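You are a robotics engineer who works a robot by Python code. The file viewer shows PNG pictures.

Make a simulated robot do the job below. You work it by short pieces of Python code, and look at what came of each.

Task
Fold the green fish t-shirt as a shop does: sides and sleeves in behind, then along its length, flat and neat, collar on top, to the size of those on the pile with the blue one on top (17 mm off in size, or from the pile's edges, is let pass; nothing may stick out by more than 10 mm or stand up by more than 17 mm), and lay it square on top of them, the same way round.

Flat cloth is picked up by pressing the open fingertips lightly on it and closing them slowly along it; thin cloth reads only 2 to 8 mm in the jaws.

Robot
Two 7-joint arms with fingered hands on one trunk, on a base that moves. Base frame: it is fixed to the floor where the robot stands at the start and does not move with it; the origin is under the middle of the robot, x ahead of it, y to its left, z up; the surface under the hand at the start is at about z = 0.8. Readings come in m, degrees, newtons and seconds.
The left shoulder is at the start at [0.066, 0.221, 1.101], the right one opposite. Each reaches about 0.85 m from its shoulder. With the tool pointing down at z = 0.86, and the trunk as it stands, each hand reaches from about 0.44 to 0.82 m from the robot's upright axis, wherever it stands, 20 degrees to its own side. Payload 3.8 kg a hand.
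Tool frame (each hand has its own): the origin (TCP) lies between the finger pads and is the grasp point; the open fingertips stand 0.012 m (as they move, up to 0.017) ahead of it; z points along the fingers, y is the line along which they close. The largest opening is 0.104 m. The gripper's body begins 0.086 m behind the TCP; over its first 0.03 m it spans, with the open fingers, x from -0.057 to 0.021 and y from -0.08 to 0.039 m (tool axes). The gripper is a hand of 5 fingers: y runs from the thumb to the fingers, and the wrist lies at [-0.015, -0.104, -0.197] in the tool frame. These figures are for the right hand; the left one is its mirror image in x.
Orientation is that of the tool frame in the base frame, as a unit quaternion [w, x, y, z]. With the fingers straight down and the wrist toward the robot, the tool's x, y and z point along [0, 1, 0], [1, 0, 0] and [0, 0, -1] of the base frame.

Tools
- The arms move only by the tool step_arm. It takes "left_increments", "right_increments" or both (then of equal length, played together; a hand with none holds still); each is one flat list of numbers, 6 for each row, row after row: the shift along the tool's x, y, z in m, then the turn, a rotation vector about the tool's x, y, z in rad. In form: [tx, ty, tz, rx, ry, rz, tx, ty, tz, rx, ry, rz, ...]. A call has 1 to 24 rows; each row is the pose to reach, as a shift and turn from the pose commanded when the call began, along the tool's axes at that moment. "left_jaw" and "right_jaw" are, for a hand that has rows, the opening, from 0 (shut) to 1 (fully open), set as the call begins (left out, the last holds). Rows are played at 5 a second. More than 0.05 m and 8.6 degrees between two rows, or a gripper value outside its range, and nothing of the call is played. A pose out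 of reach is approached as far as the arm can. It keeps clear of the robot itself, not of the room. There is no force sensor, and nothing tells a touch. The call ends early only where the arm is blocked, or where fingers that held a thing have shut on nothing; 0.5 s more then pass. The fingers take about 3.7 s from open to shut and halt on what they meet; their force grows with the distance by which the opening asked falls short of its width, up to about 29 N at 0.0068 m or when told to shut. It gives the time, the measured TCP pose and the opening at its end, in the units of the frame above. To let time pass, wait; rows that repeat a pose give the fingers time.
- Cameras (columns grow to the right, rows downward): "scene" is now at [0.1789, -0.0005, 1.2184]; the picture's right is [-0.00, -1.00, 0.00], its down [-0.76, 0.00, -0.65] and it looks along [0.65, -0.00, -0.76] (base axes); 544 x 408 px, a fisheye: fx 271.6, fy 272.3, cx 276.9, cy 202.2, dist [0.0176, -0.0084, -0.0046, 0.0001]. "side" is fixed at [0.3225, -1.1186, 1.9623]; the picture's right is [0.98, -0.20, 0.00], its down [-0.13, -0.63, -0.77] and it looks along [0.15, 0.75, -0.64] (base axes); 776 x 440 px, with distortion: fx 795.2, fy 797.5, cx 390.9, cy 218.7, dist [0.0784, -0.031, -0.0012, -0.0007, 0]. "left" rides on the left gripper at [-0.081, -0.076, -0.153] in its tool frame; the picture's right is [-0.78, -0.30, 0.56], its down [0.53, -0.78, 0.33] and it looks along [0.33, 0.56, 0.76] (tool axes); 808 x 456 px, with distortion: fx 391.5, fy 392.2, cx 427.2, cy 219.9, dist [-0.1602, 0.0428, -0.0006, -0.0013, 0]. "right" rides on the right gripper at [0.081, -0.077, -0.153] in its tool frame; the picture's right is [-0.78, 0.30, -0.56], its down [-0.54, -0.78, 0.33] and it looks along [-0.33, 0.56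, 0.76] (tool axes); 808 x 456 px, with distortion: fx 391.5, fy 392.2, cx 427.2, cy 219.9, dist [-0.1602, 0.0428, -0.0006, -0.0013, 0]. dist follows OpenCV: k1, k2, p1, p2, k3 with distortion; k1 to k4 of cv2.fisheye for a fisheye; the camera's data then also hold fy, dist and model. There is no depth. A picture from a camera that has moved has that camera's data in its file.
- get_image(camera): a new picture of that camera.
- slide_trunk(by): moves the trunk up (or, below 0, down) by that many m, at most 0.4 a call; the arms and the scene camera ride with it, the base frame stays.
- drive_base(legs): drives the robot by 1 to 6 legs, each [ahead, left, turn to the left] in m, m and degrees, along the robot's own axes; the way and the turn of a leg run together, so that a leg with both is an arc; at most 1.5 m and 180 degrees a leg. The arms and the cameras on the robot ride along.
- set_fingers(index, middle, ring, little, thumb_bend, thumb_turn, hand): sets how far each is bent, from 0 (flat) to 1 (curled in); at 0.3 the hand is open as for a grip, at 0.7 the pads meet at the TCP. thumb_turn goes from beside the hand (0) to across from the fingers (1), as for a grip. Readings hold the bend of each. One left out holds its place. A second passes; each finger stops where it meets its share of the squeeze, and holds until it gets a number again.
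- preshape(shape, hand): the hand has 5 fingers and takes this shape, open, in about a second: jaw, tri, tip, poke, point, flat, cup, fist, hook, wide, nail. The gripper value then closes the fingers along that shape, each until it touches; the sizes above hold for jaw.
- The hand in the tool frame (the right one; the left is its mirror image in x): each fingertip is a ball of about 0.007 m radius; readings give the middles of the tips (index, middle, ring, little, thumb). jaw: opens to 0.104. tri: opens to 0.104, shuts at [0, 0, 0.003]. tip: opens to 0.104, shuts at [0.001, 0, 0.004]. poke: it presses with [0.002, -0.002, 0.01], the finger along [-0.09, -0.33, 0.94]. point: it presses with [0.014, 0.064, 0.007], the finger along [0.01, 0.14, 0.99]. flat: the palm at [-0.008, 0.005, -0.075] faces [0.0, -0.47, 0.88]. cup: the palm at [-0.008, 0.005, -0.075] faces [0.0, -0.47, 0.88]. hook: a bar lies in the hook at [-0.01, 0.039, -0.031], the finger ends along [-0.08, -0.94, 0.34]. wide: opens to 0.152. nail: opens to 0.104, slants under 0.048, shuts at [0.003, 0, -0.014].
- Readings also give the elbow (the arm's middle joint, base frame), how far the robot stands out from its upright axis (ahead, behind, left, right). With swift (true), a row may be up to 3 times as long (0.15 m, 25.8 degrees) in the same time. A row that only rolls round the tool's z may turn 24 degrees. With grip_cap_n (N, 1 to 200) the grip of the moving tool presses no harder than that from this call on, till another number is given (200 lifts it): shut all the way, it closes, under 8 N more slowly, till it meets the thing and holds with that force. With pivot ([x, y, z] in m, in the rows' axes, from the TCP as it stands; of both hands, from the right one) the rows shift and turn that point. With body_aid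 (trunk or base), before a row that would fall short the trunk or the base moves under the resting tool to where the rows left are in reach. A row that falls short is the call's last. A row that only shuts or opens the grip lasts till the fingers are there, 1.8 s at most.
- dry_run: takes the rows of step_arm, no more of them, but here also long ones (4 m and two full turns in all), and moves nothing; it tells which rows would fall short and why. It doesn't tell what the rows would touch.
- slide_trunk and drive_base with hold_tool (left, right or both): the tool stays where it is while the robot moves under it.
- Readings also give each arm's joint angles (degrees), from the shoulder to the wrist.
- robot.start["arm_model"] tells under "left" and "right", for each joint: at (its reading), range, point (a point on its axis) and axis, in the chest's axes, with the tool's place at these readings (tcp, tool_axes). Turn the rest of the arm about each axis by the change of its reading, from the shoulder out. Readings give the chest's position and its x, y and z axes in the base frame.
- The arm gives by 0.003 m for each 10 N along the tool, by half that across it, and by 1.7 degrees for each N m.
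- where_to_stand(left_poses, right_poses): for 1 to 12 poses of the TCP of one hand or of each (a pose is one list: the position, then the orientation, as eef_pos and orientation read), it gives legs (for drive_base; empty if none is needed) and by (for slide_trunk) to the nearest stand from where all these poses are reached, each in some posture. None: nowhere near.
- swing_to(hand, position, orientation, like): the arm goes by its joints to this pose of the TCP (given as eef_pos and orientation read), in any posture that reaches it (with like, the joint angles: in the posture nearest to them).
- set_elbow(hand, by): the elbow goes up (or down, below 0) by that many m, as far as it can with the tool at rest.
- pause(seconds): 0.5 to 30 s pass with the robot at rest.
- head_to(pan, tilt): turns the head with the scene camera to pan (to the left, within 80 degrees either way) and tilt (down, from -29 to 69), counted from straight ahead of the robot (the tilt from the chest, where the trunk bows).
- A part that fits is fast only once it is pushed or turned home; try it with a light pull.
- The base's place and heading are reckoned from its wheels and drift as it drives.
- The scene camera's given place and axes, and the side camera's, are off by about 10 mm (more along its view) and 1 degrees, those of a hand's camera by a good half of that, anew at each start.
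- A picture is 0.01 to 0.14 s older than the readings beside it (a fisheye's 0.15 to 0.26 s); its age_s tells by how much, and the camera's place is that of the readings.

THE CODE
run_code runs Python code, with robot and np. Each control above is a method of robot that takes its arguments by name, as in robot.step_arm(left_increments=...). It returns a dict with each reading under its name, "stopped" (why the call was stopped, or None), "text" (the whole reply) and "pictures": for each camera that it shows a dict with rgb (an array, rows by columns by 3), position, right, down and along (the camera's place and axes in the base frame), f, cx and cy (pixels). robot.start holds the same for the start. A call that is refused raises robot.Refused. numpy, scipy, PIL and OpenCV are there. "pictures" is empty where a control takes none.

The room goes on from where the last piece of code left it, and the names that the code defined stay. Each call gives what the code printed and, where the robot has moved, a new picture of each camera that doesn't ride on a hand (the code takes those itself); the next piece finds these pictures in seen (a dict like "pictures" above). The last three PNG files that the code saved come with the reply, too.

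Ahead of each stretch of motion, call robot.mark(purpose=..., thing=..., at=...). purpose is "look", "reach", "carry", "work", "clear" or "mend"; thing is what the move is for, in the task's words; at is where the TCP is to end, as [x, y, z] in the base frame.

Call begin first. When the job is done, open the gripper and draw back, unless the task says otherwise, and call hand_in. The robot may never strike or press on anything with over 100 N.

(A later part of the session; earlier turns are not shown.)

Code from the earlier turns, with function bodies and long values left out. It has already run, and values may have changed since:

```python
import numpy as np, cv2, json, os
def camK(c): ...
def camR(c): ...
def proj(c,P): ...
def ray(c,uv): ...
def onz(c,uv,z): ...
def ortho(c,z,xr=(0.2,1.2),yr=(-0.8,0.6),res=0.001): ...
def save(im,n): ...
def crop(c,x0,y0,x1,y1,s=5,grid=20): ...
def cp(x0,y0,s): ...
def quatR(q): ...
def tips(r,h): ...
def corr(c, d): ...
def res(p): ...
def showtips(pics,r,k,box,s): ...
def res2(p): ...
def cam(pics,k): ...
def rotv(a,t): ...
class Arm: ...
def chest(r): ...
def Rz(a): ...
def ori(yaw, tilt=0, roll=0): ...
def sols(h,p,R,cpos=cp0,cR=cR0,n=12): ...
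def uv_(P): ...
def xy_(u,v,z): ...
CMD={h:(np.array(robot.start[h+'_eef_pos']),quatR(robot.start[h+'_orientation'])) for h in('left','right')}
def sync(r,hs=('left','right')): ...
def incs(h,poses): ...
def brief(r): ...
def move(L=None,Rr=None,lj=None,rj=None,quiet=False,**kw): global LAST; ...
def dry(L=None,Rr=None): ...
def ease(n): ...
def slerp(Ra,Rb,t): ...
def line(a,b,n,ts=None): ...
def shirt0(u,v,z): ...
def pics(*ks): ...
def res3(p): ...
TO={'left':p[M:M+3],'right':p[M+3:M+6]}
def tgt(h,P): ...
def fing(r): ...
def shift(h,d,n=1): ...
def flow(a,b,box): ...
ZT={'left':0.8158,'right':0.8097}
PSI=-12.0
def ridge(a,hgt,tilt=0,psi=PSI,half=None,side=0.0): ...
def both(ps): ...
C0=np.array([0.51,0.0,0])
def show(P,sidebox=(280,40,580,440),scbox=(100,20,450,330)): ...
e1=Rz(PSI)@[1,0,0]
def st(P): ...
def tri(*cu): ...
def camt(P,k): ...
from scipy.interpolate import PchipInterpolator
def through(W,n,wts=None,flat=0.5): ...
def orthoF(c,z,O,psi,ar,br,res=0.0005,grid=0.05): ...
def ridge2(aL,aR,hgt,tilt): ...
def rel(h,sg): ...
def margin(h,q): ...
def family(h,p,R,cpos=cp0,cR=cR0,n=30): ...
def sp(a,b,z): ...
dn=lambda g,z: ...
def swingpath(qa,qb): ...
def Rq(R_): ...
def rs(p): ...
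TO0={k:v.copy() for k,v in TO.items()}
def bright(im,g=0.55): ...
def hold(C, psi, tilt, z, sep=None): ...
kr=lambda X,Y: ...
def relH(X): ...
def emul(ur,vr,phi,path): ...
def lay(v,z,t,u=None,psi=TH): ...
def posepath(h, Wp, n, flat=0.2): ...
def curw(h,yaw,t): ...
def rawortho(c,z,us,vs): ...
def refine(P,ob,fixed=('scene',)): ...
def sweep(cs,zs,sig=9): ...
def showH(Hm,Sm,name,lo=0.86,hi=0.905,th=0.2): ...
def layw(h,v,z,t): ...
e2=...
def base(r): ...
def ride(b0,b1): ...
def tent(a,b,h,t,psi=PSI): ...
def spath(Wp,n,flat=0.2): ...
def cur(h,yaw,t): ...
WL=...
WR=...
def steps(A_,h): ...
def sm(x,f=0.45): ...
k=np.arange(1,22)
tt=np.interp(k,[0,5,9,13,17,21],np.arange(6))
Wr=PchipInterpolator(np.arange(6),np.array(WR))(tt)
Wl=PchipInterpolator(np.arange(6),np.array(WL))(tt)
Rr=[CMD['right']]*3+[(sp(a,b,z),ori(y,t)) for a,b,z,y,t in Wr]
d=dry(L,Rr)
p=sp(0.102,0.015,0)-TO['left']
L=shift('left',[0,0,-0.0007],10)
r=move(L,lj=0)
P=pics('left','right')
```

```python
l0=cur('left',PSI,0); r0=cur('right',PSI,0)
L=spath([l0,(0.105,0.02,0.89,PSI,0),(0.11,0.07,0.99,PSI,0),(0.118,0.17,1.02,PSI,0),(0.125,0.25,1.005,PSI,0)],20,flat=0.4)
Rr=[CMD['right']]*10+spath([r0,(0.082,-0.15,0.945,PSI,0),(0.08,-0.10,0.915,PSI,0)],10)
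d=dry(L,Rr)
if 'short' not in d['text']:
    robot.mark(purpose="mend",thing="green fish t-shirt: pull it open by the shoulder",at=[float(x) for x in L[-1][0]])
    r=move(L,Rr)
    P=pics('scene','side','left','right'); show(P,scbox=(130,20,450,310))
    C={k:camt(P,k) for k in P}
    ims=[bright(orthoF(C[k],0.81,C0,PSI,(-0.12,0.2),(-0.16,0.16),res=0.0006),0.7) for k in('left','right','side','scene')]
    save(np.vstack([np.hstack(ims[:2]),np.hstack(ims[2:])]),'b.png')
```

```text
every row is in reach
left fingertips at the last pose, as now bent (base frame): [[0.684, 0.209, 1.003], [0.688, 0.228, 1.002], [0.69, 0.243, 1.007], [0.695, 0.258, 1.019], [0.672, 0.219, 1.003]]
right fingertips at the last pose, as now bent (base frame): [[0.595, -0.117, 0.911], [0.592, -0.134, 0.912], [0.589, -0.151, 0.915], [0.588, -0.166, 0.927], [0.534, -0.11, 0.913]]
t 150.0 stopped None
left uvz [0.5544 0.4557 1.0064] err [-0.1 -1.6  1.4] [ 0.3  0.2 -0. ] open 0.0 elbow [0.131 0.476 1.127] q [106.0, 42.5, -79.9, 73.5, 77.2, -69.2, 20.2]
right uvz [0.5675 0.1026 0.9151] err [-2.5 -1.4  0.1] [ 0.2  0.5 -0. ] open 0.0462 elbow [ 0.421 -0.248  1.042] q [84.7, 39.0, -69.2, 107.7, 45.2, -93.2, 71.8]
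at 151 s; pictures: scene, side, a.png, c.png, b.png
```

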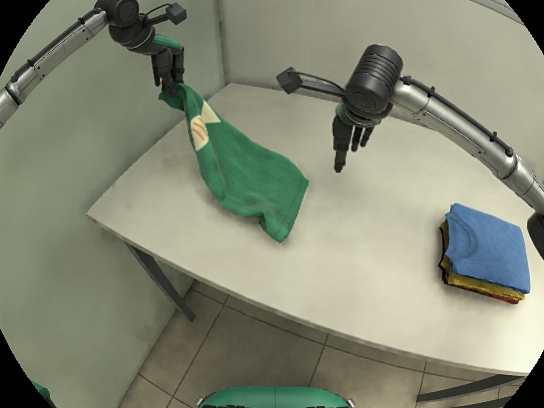

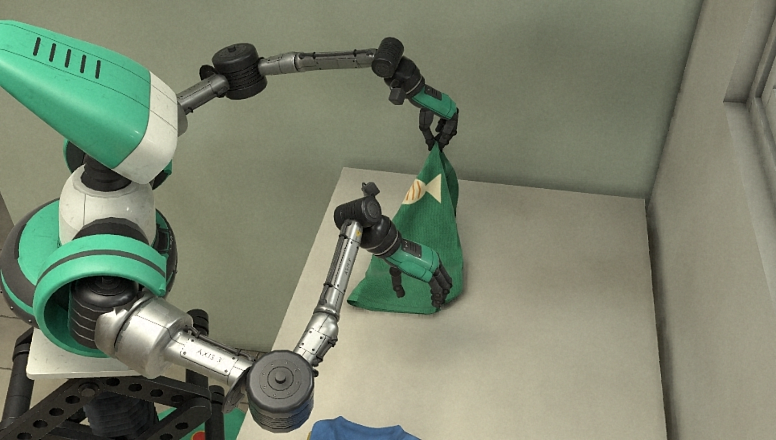

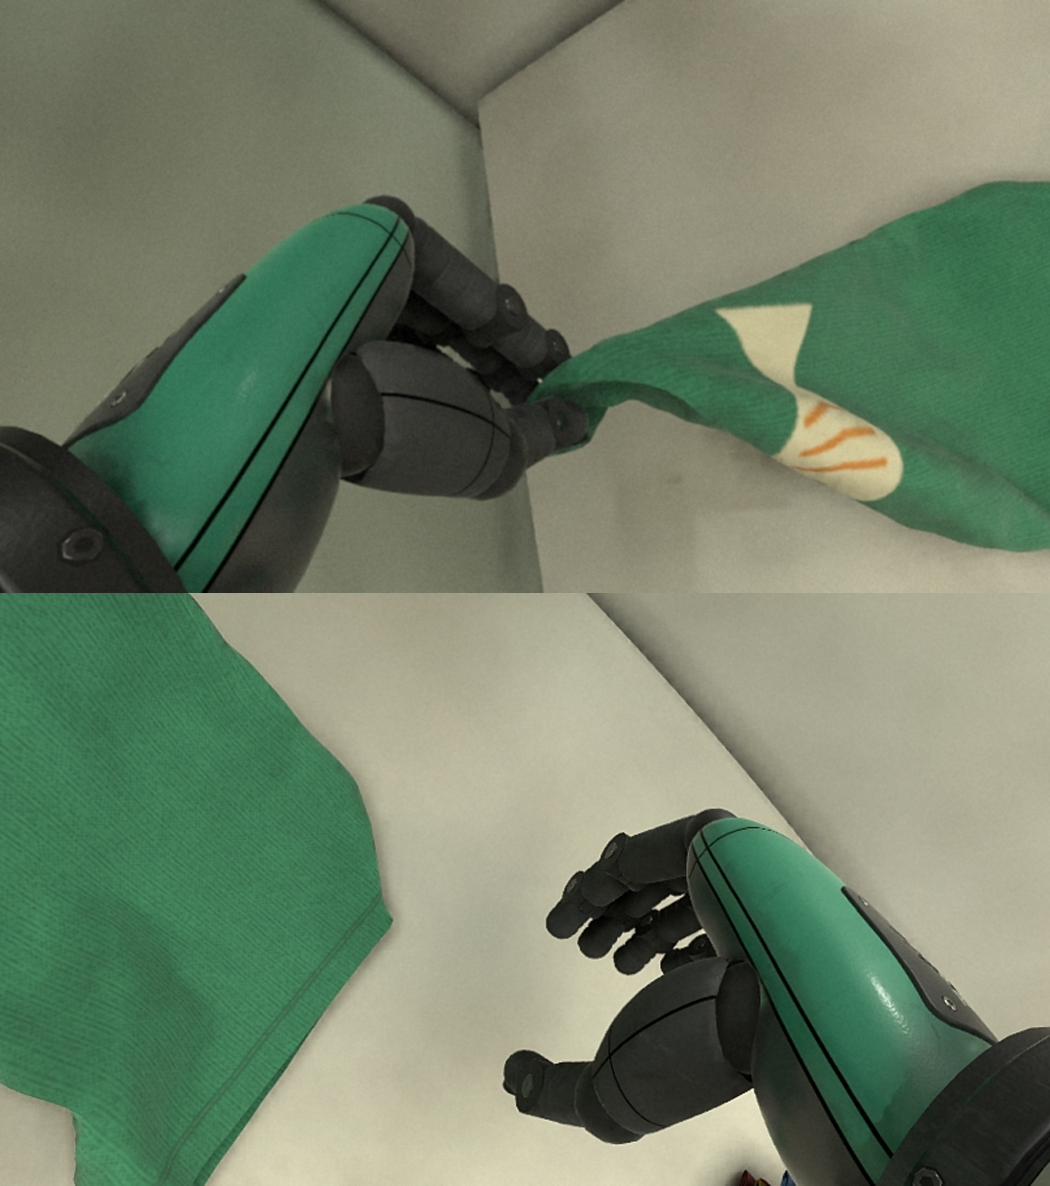

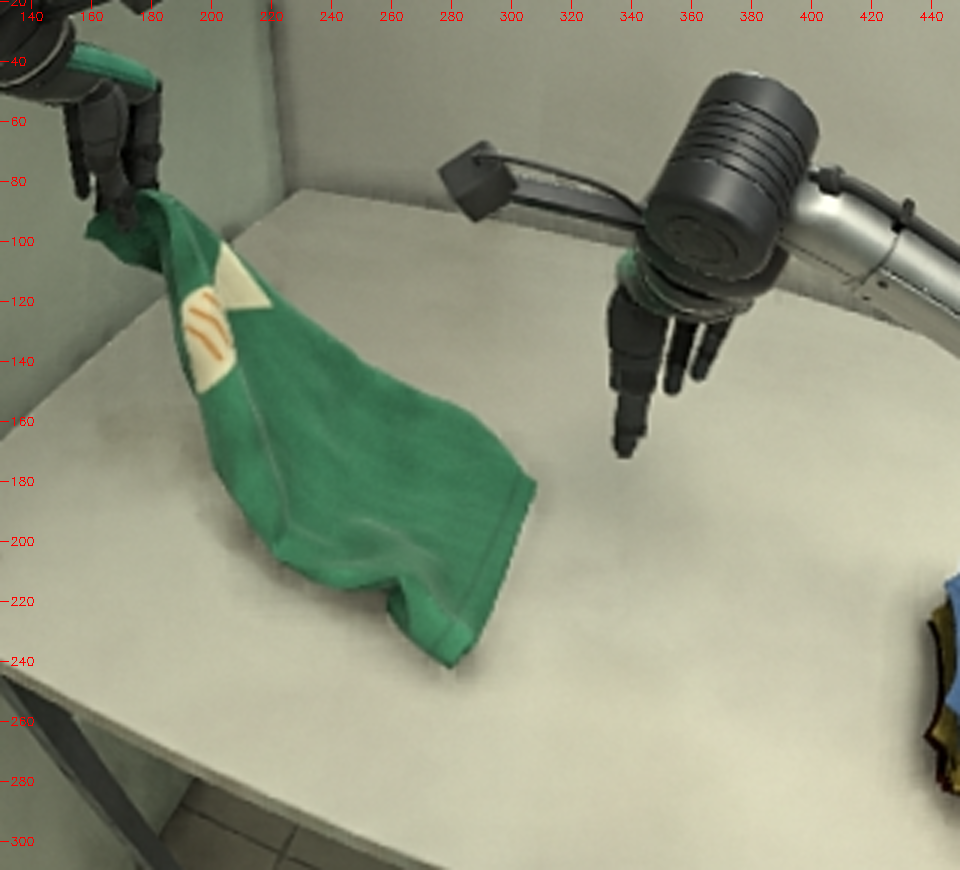

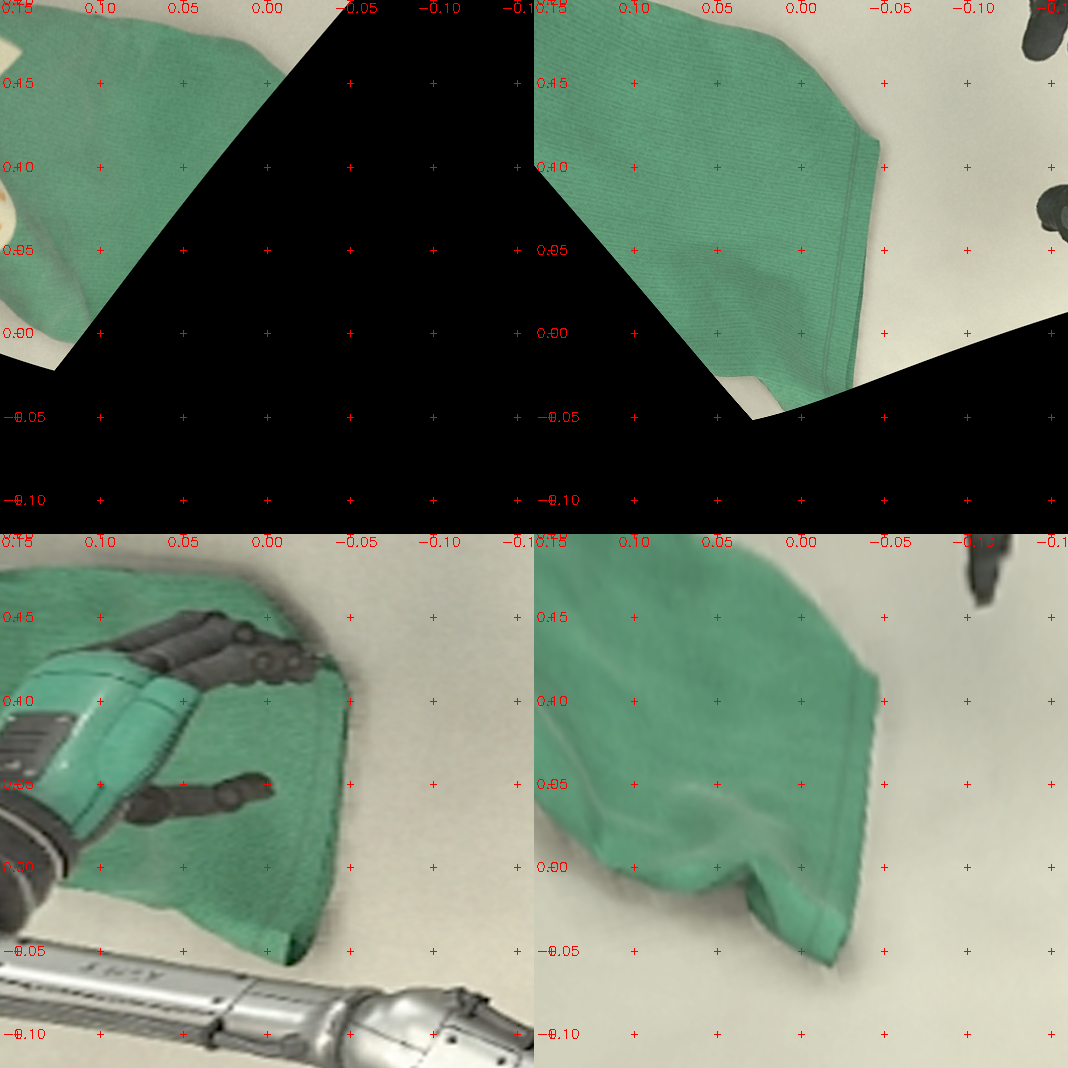

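```python
p=sp(0.097,-0.023,0)-TO['right']; p[2]=ZT['right']; s=p-C0
Rr=spath([cur('right',PSI,0),(s@e1,s@e2-0.015,0.875,PSI,0),(s@e1,s@e2,0.835,PSI,0),(s@e1,s@e2,p[2],PSI,0)],11)
robot.mark(purpose="mend",thing="green fish t-shirt: pinch its far hem corner",at=[float(x) for x in p])
r=move(Rr=Rr); fing(r)
P=pics('right'); save(bright(P['right']['rgb'],0.7),'a.png')
```

```text
t 153.2 stopped None
left uvz [0.5541 0.4554 1.0069] err [-0.5 -1.8  1.9] [ 0.3  0.1 -0. ] open 0.0 elbow [0.131 0.476 1.127] q [106.1, 42.5, -79.9, 73.5, 77.1, -69.3, 20.2]
right uvz [0.5681 0.1774 0.8112] err [-3.4 -2.4  1.5] [ 0.2  0.3 -0. ] open 0.0462 elbow [ 0.417 -0.181  1.001] q [78.6, 25.1, -77.3, 92.1, 34.1, -84.2, 76.8]
left [0.7, 0.7, 0.72, 0.72, 0.7, 1.0] [[-7.6, 2.7, 4.3], [11.8, 2.6, 5.9], [27.1, 0.2, 0.5], [42.8, 2.1, -12.0], [0.0, -12.1, 3.6]] tipz [0.9956 0.9941 0.9995 1.0121 0.9963]
right [0.52, 0.52, 0.52, 0.52, 0.53, 1.0] [[5.5, 30.4, 3.8], [-10.8, 30.0, 3.4], [-28.0, 31.6, 1.0], [-42.3, 33.2, -11.7], [-0.2, -31.3, 2.9]] tipz [0.8002 0.8006 0.803  0.8156 0.8015]
at 153 s; pictures: scene, side, a.png
```

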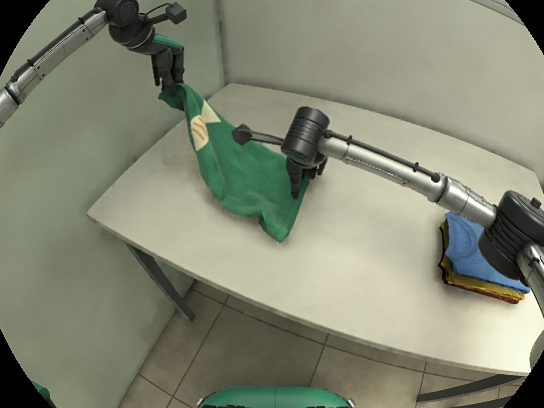

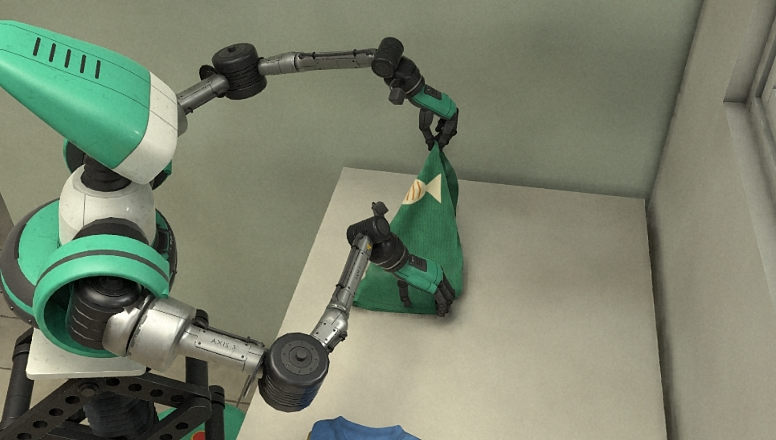

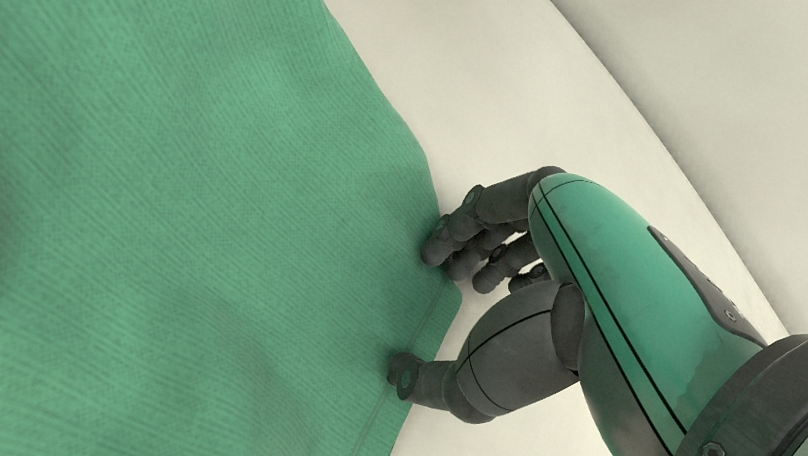

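```python
r=move(Rr=shift('right',[0,0,-0.0006],10),rj=0); fing(r)
P=pics('right'); save(bright(P['right']['rgb'],0.7),'a.png')
l0=cur('left',PSI,0); r0=cur('right',PSI,0)
gl,gr=ridge(-0.085,0.335,0,half=0.195); sl=gl[0]-C0; sr=gr[0]-C0
WL=[l0,(0.115,0.235,1.045,PSI,0),(0.06,0.21,1.12,PSI,0),(-0.02,0.198,1.15,PSI,0),(sl@e1,sl@e2,sl[2],PSI,0)]
WR=[r0,(0.095,-0.06,0.92,PSI,0),(0.055,-0.16,1.07,PSI,0),(-0.022,-0.192,1.138,PSI,0),(sr@e1,sr@e2,sr[2],PSI,0)]
Wb=through(np.hstack([np.array(WR),np.array(WL)]),24,wts=3,flat=0.3)
Rr=[(sp(*w[:3]),ori(w[3],w[4])) for w in Wb]; L=[(sp(*w[5:8]),ori(w[8],w[9])) for w in Wb]
print([round(float(np.linalg.norm(a[0]+TO['left']-b[0]-TO['right'])),3) for a,b in zip(L,Rr)],steps(L,'left'),steps(Rr,'right'))
d=dry(L,Rr)
```

```text
t 157.5 stopped None
left uvz [0.5539 0.4551 1.0072] err [-0.8 -2.   2.2] [ 0.3  0.1 -0. ] open 0.0 elbow [0.13  0.476 1.126] q [106.1, 42.5, -79.9, 73.5, 77.1, -69.3, 20.2]
right uvz [0.5682 0.1772 0.8115] err [-3.4 -2.6  2.4] [ 0.3  0.2 -0. ] open 0.0 elbow [ 0.417 -0.181  1.001] q [78.6, 25.1, -77.3, 92.1, 34.2, -84.2, 76.8]
left [0.7, 0.7, 0.72, 0.72, 0.7, 1.0] [[-7.6, 2.7, 4.3], [11.8, 2.6, 5.9], [27.1, 0.2, 0.5], [42.8, 2.1, -12.0], [0.1, -11.0, 3.9]] tipz [0.9959 0.9944 0.9998 1.0124 0.9963]
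right [0.69, 0.7, 0.72, 0.71, 0.7, 1.0] [[6.4, 4.7, 4.8], [-5.9, 6.1, 5.0], [-27.2, -0.4, -0.5], [-43.3, 2.3, -12.0], [1.9, -6.2, 3.5]] tipz [0.7997 0.7994 0.8049 0.8163 0.801 ]
[0.331, 0.328, 0.324, 0.321, 0.318, 0.316, 0.315, 0.317, 0.321, 0.329, 0.339, 0.349, 0.359, 0.367, 0.373, 0.377, 0.381, 0.384, 0.386, 0.388, 0.389, 0.39, 0.39, 0.39] (np.float64(0.0209), np.float64(0.0)) (np.float64(0.029), np.float64(0.0))
every row is in reach
left fingertips at the last pose, as now bent (base frame): [[0.469, 0.2, 1.149], [0.473, 0.219, 1.147], [0.473, 0.234, 1.153], [0.479, 0.249, 1.165], [0.457, 0.21, 1.149]]
right fingertips at the last pose, as now bent (base frame): [[0.388, -0.171, 1.141], [0.385, -0.185, 1.141], [0.376, -0.203, 1.146], [0.374, -0.219, 1.158], [0.375, -0.174, 1.142]]
at 158 s; pictures: scene, side, a.png
```

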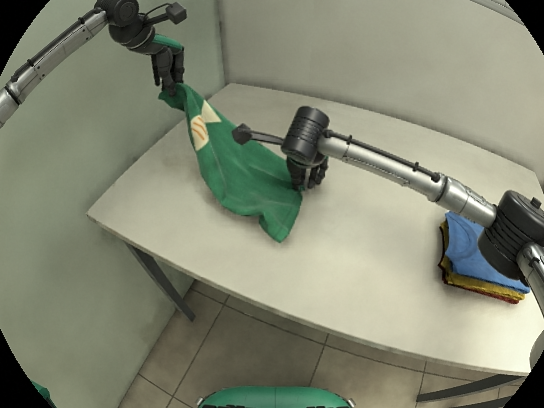

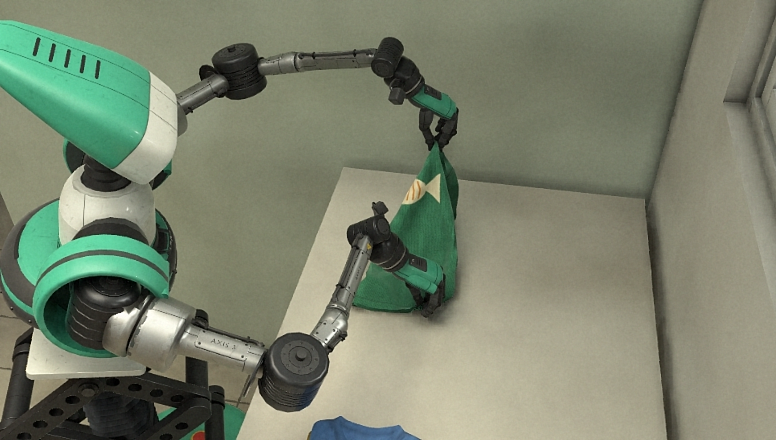

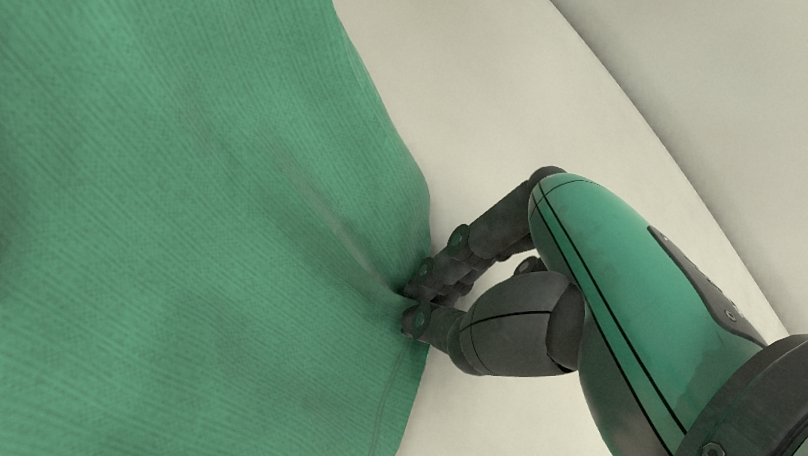

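```python
robot.mark(purpose="mend",thing="green fish t-shirt: lift it by its far edge so the near side falls open",at=[float(x) for x in (L[-1][0]+Rr[-1][0])/2])
r=move(L,Rr); fing(r)
P=pics('scene','side','left','right'); show(P,sidebox=(250,40,550,400),scbox=(60,0,480,330))
```

```text
t 162.7 stopped None
left uvz [0.3574 0.3669 1.1531] err [ 0.4 -2.3  2.3] [ 0.3 -0.  -0. ] open 0.0 elbow [0.018 0.508 1.171] q [123.6, 63.1, -70.8, 112.5, 91.4, -93.5, 39.0]
right uvz [ 0.4199 -0.0218  1.1465] err [-1.2 -1.8  1.8] [-0.1  0.3 -0.2] open 0.0 elbow [ 0.359 -0.351  1.207] q [134.9, 58.7, -74.7, 127.6, 94.6, -108.0, 78.5]
left [0.7, 0.7, 0.72, 0.72, 0.7, 1.0] [[-7.6, 2.7, 4.3], [11.8, 2.6, 5.9], [27.1, 0.2, 0.5], [42.8, 2.1, -12.0], [0.1, -11.0, 3.9]] tipz [1.1418 1.1403 1.1458 1.1583 1.1422]
right [0.69, 0.7, 0.72, 0.71, 0.7, 1.0] [[6.4, 4.7, 4.8], [-5.9, 6.1, 5.0], [-27.2, -0.4, -0.5], [-43.3, 2.3, -12.0], [1.9, -6.2, 3.5]] tipz [1.1347 1.1345 1.1401 1.1516 1.136 ]
at 165 s; pictures: scene, side, a.png, b.png, c.png
```

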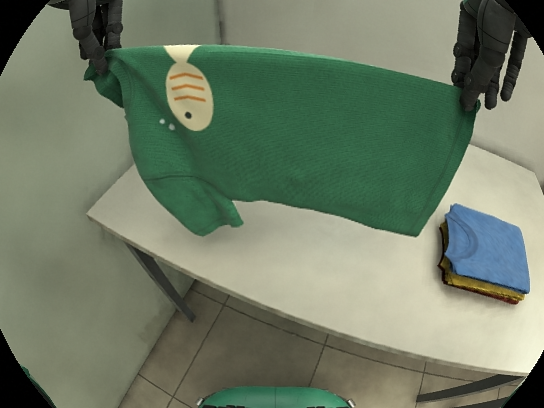

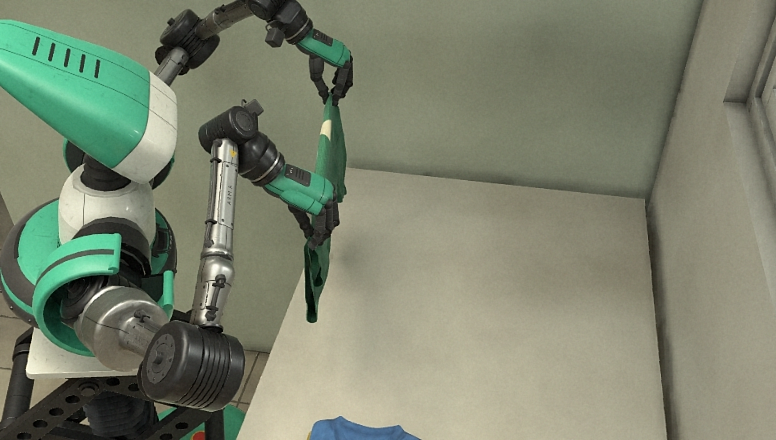

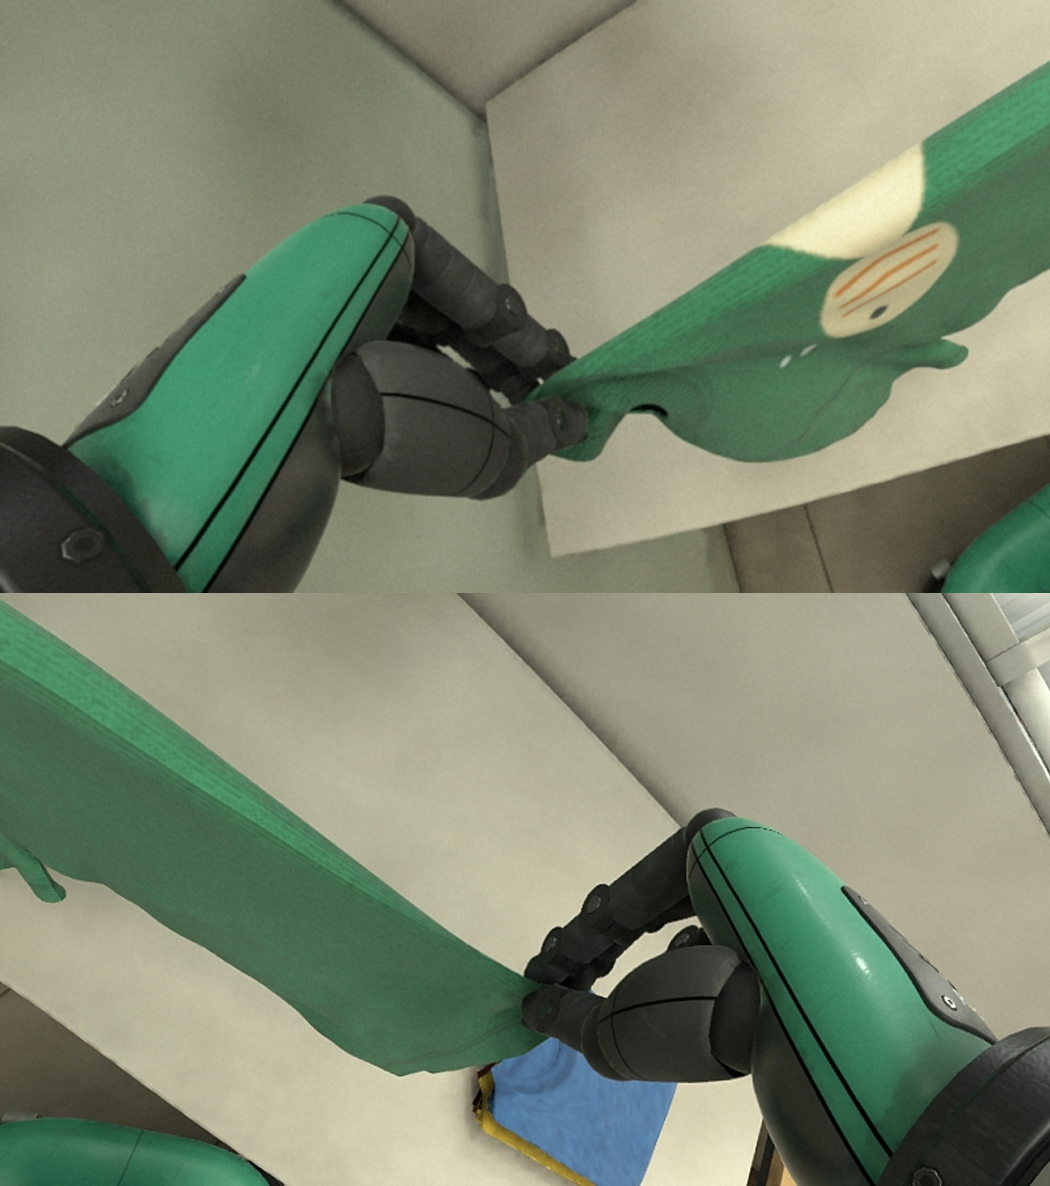

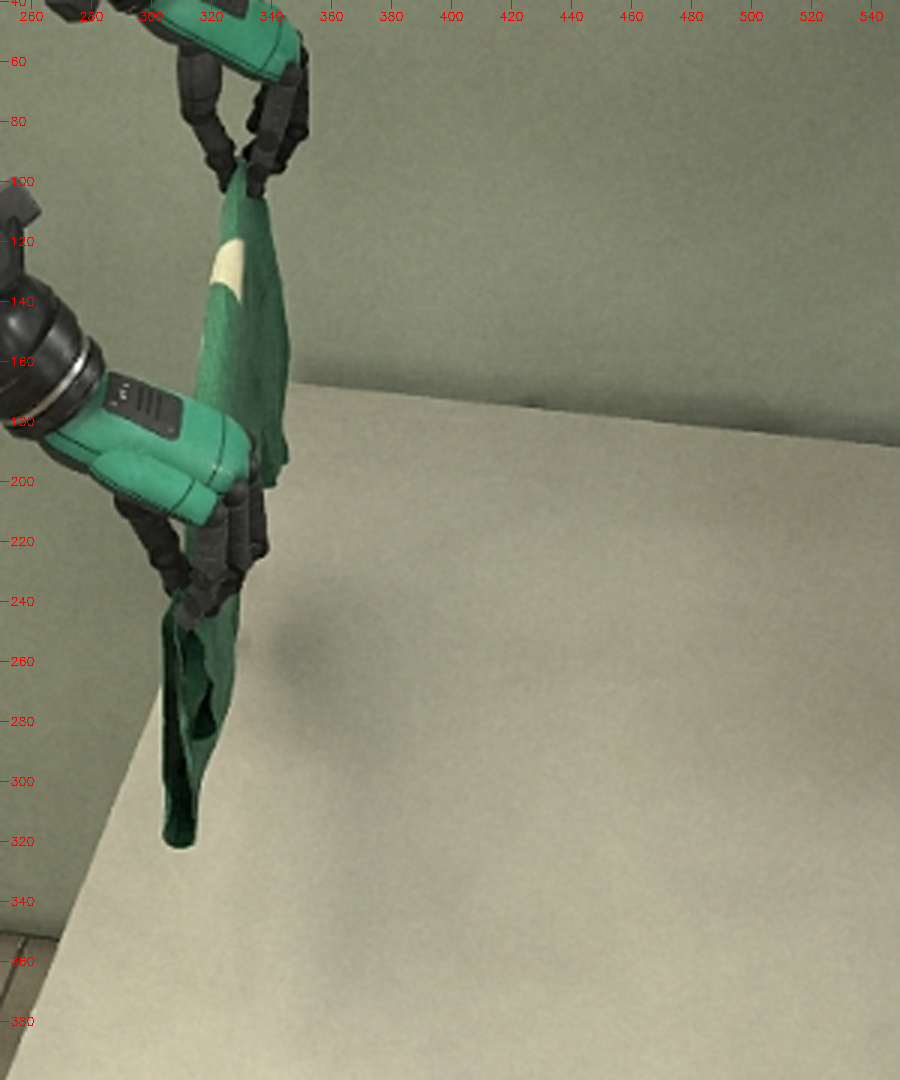

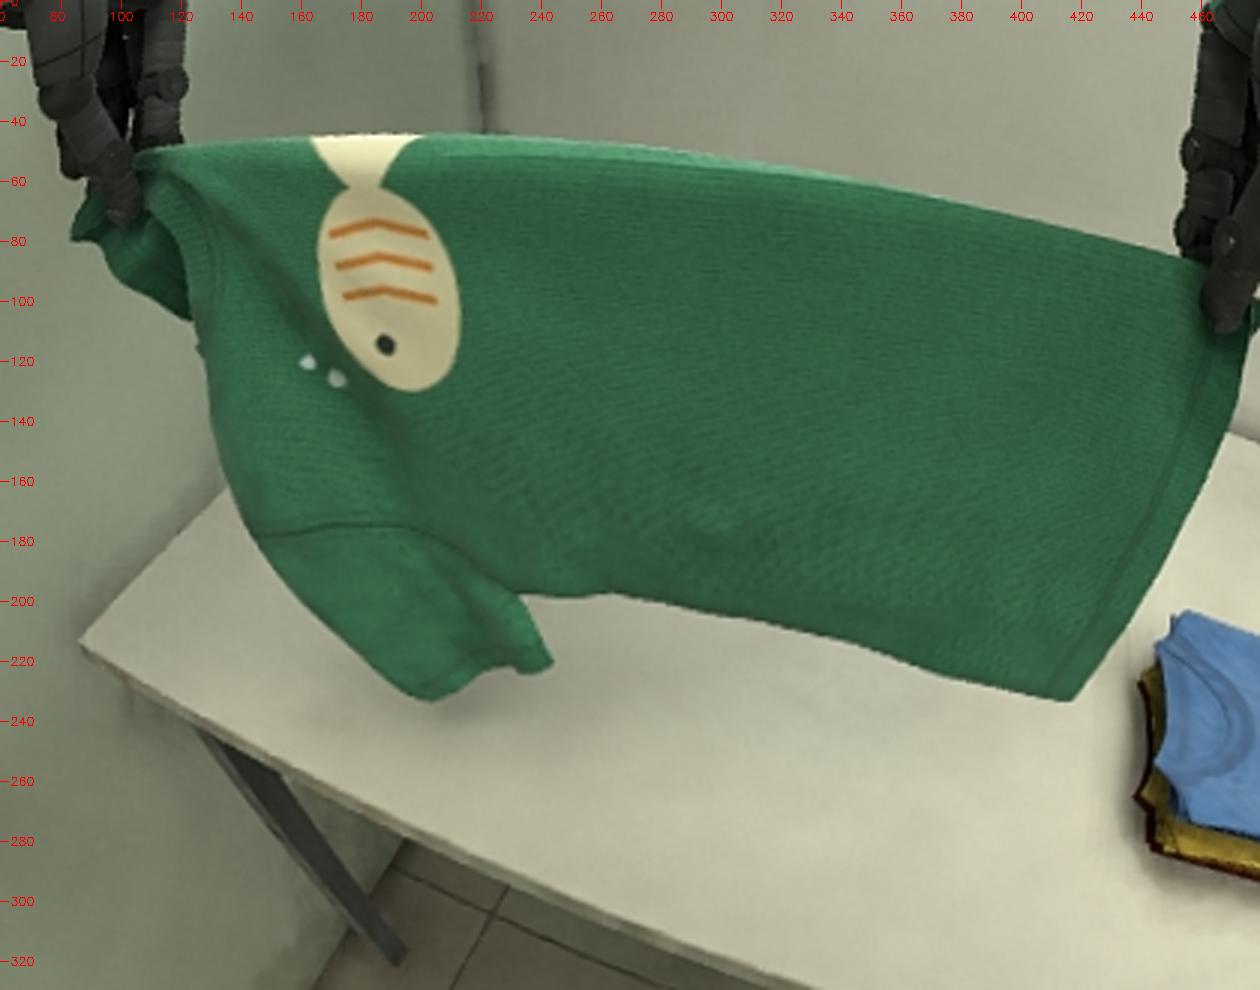

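```python
W=[(-0.085,0.335,0),(-0.072,0.298,0),(-0.02,0.255,0),(0.065,0.186,0),(0.165,0.092,0),(0.22,0.035,0),(0.238,0.012,0)]
L,Rr=both([ridge(a,h,t,half=0.195) for a,h,t in through(W,24,flat=0.35)])
d=dry(L,Rr)
if 'short' not in d['text']:
    robot.mark(purpose="mend",thing="green fish t-shirt: spread it face up",at=[float(x) for x in (L[-1][0]+Rr[-1][0])/2])
    r=move(L,Rr); fing(r)
    P=pics('scene','side','left','right'); show(P,sidebox=(280,140,580,420),scbox=(100,40,450,330))
```

```text
left hand would fall short: row 24 (row 24: the arm is stretched; short by 0.004 m and 0.0 degrees; the last pose is in reach with the trunk moved by -0.1 m; with body_aid the robot looks for a place from which the rows are in reach)
left fingertips at the last pose, as now bent (base frame): [[0.785, 0.133, 0.825], [0.789, 0.152, 0.823], [0.789, 0.167, 0.829], [0.794, 0.183, 0.841], [0.772, 0.143, 0.825]]
right fingertips at the last pose, as now bent (base frame): [[0.701, -0.238, 0.816], [0.698, -0.252, 0.816], [0.689, -0.271, 0.821], [0.688, -0.287, 0.833], [0.689, -0.241, 0.817]]
at 165 s; pictures: scene, side
```

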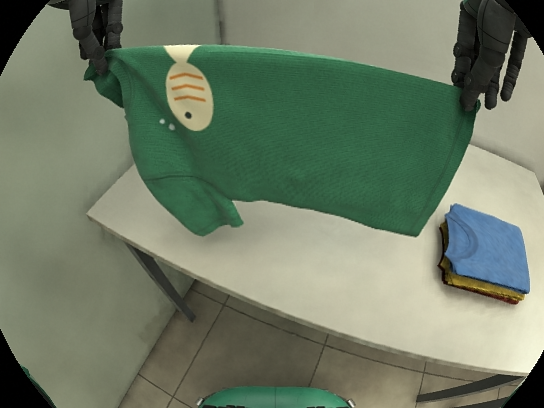

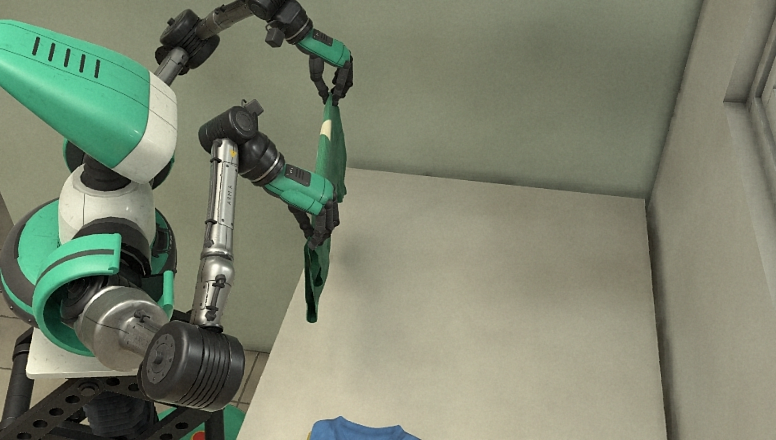

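```python
W=[(-0.085,0.335,0),(-0.073,0.298,0),(-0.022,0.255,0),(0.062,0.186,0),(0.16,0.092,1),(0.215,0.038,3),(0.231,0.014,4)]
L,Rr=both([ridge(a,h,t,half=0.195) for a,h,t in through(W,24,flat=0.35)])
d=dry(L,Rr)
if 'short' not in d['text']:
    robot.mark(purpose="mend",thing="green fish t-shirt: spread it face up",at=[float(x) for x in (L[-1][0]+Rr[-1][0])/2])
    r=move(L,Rr); fing(r)
    P=pics('scene','side','left','right'); show(P,sidebox=(280,140,580,420),scbox=(100,40,450,330))
```

```text
every row is in reach
left fingertips at the last pose, as now bent (base frame): [[0.778, 0.135, 0.828], [0.782, 0.153, 0.826], [0.782, 0.169, 0.831], [0.786, 0.184, 0.844], [0.766, 0.145, 0.827]]
right fingertips at the last pose, as now bent (base frame): [[0.695, -0.237, 0.818], [0.692, -0.251, 0.818], [0.683, -0.269, 0.823], [0.68, -0.285, 0.835], [0.682, -0.239, 0.818]]
t 169.9 stopped None
left uvz [0.6673 0.4212 0.8315] err [-0.8 -1.5  1.7] [ 0.3 -0.   0.2] open 0.0 elbow [0.223 0.381 1.055] q [91.2, 16.4, -83.0, 37.6, 71.9, -44.8, 13.3]
right uvz [0.7295 0.0311 0.8226] err [-3.3 -2.1 -1.1] [ 0.1  0.5 -0.1] open 0.0 elbow [ 0.424 -0.262  1.08 ] q [97.0, 42.5, -98.4, 79.0, 52.5, -55.0, 63.9]
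left [0.7, 0.7, 0.72, 0.72, 0.7, 1.0] [[-7.6, 2.7, 4.3], [11.8, 2.6, 5.9], [27.1, 0.2, 0.5], [42.8, 2.1, -12.0], [0.1, -11.0, 3.9]] tipz [0.8204 0.8189 0.8242 0.8369 0.8199]
right [0.69, 0.7, 0.72, 0.71, 0.7, 1.0] [[6.4, 4.7, 4.8], [-5.9, 6.1, 5.0], [-27.2, -0.4, -0.5], [-43.3, 2.3, -12.0], [1.9, -6.2, 3.5]] tipz [0.8111 0.811  0.8161 0.8277 0.8117]
at 170 s; pictures: scene, side, a.png, b.png, c.png
```

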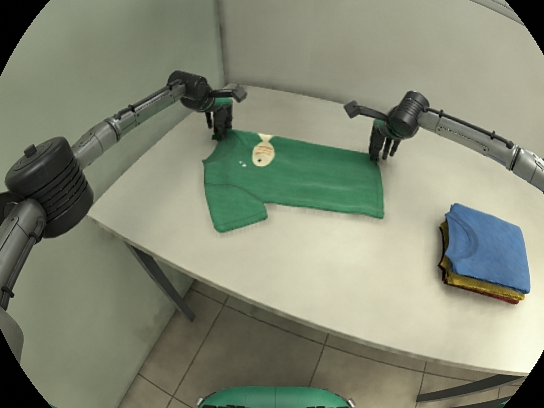

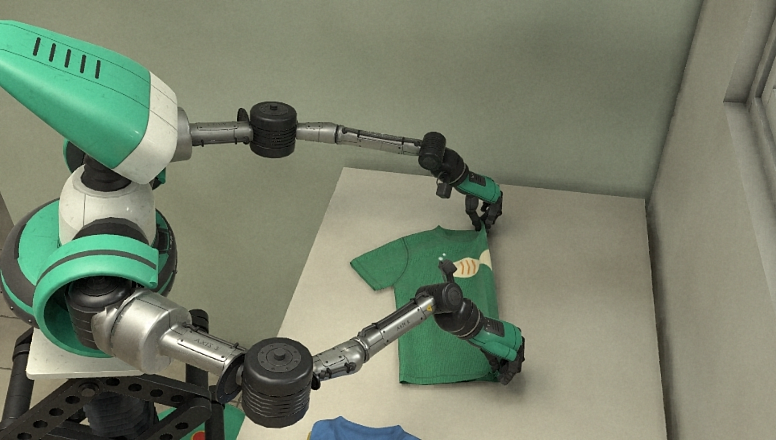

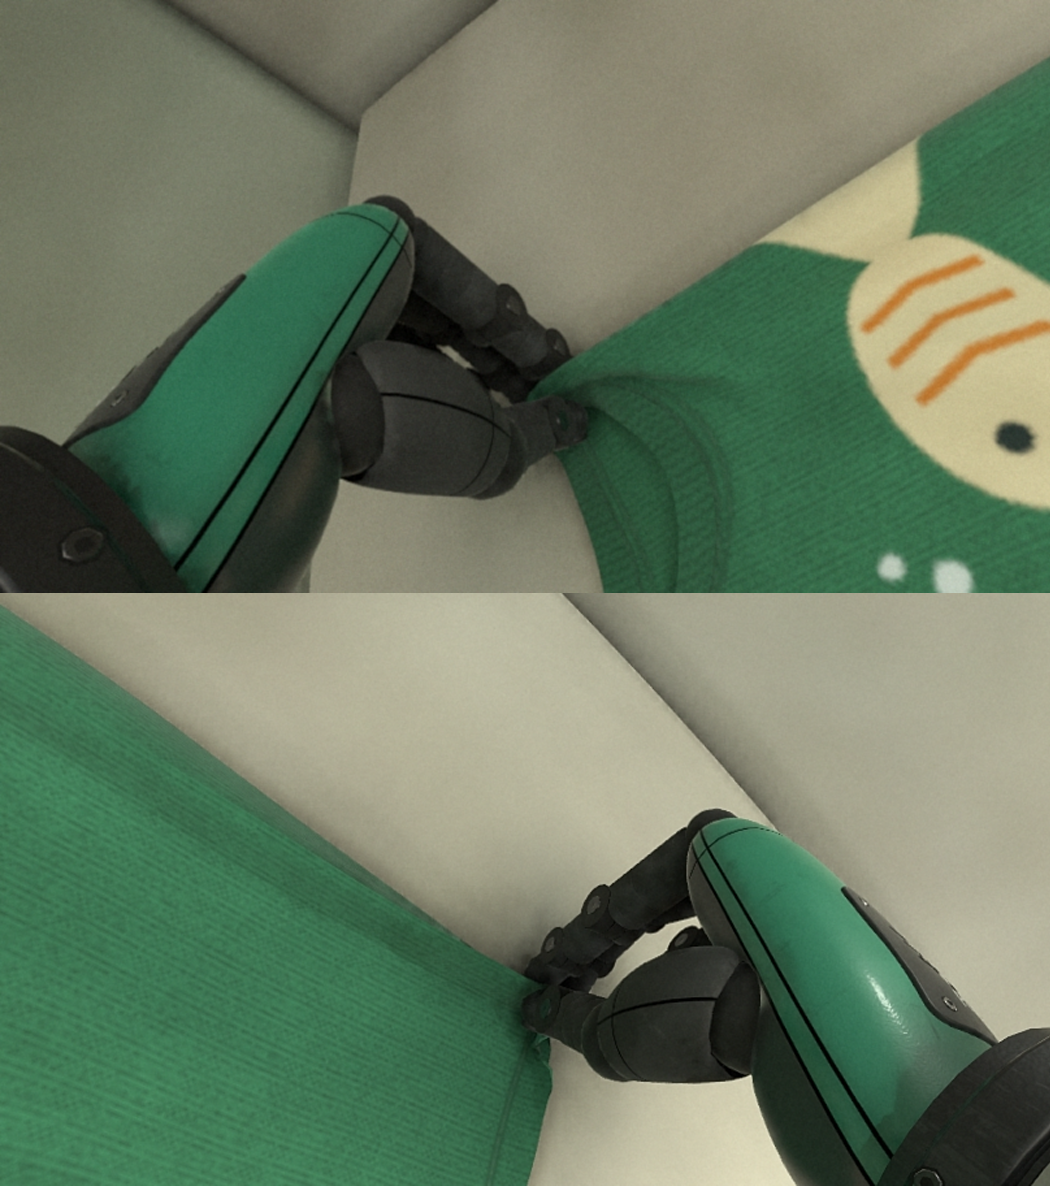

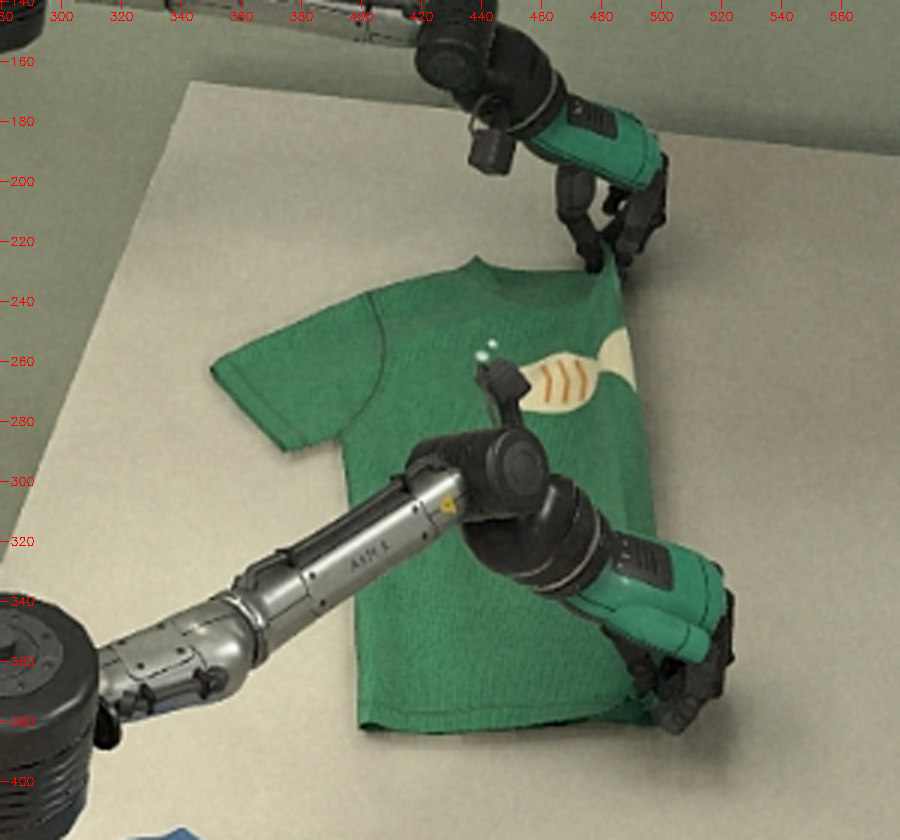

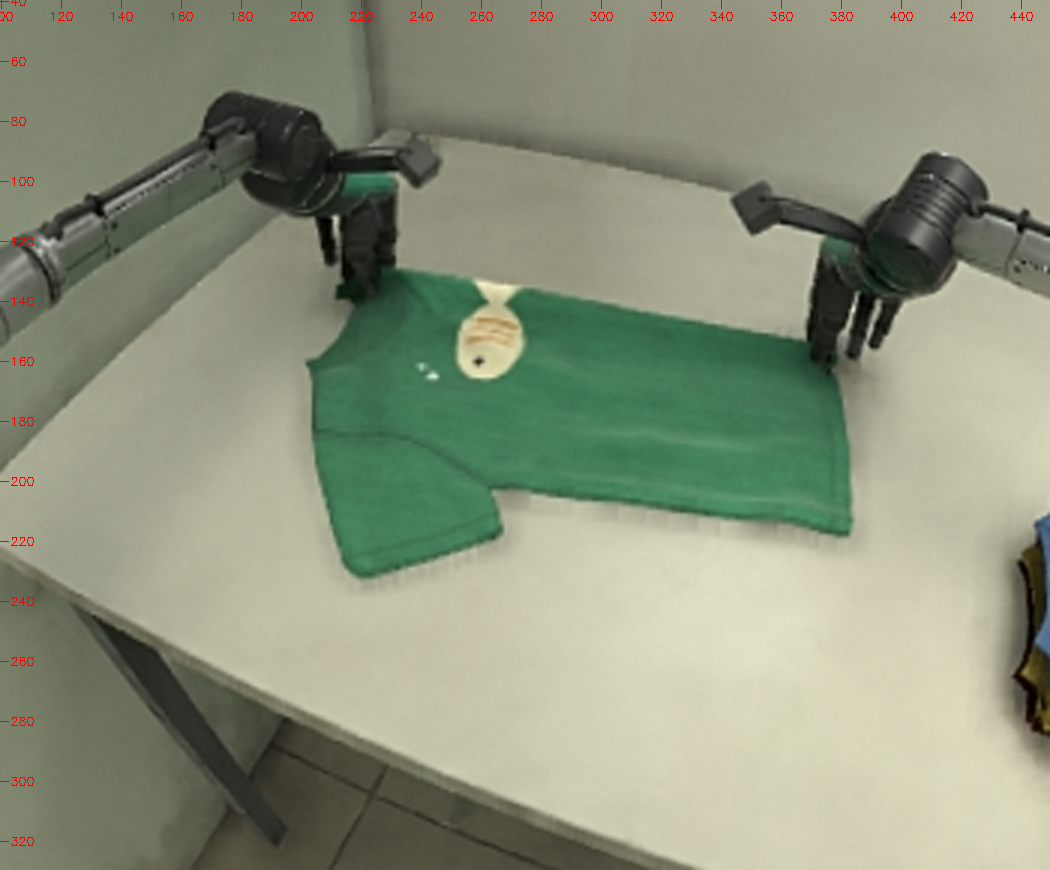

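```python
C={k:camt(P,k) for k in P}
ims=[bright(orthoF(C[k],0.806,C0,PSI,(-0.1,0.28),(-0.26,0.28),res=0.0005),0.7) for k in('side','scene')]
save(ims[0],'a.png'); save(ims[1],'b.png')
```

```text
at 170 s; pictures: a.png, b.png
```

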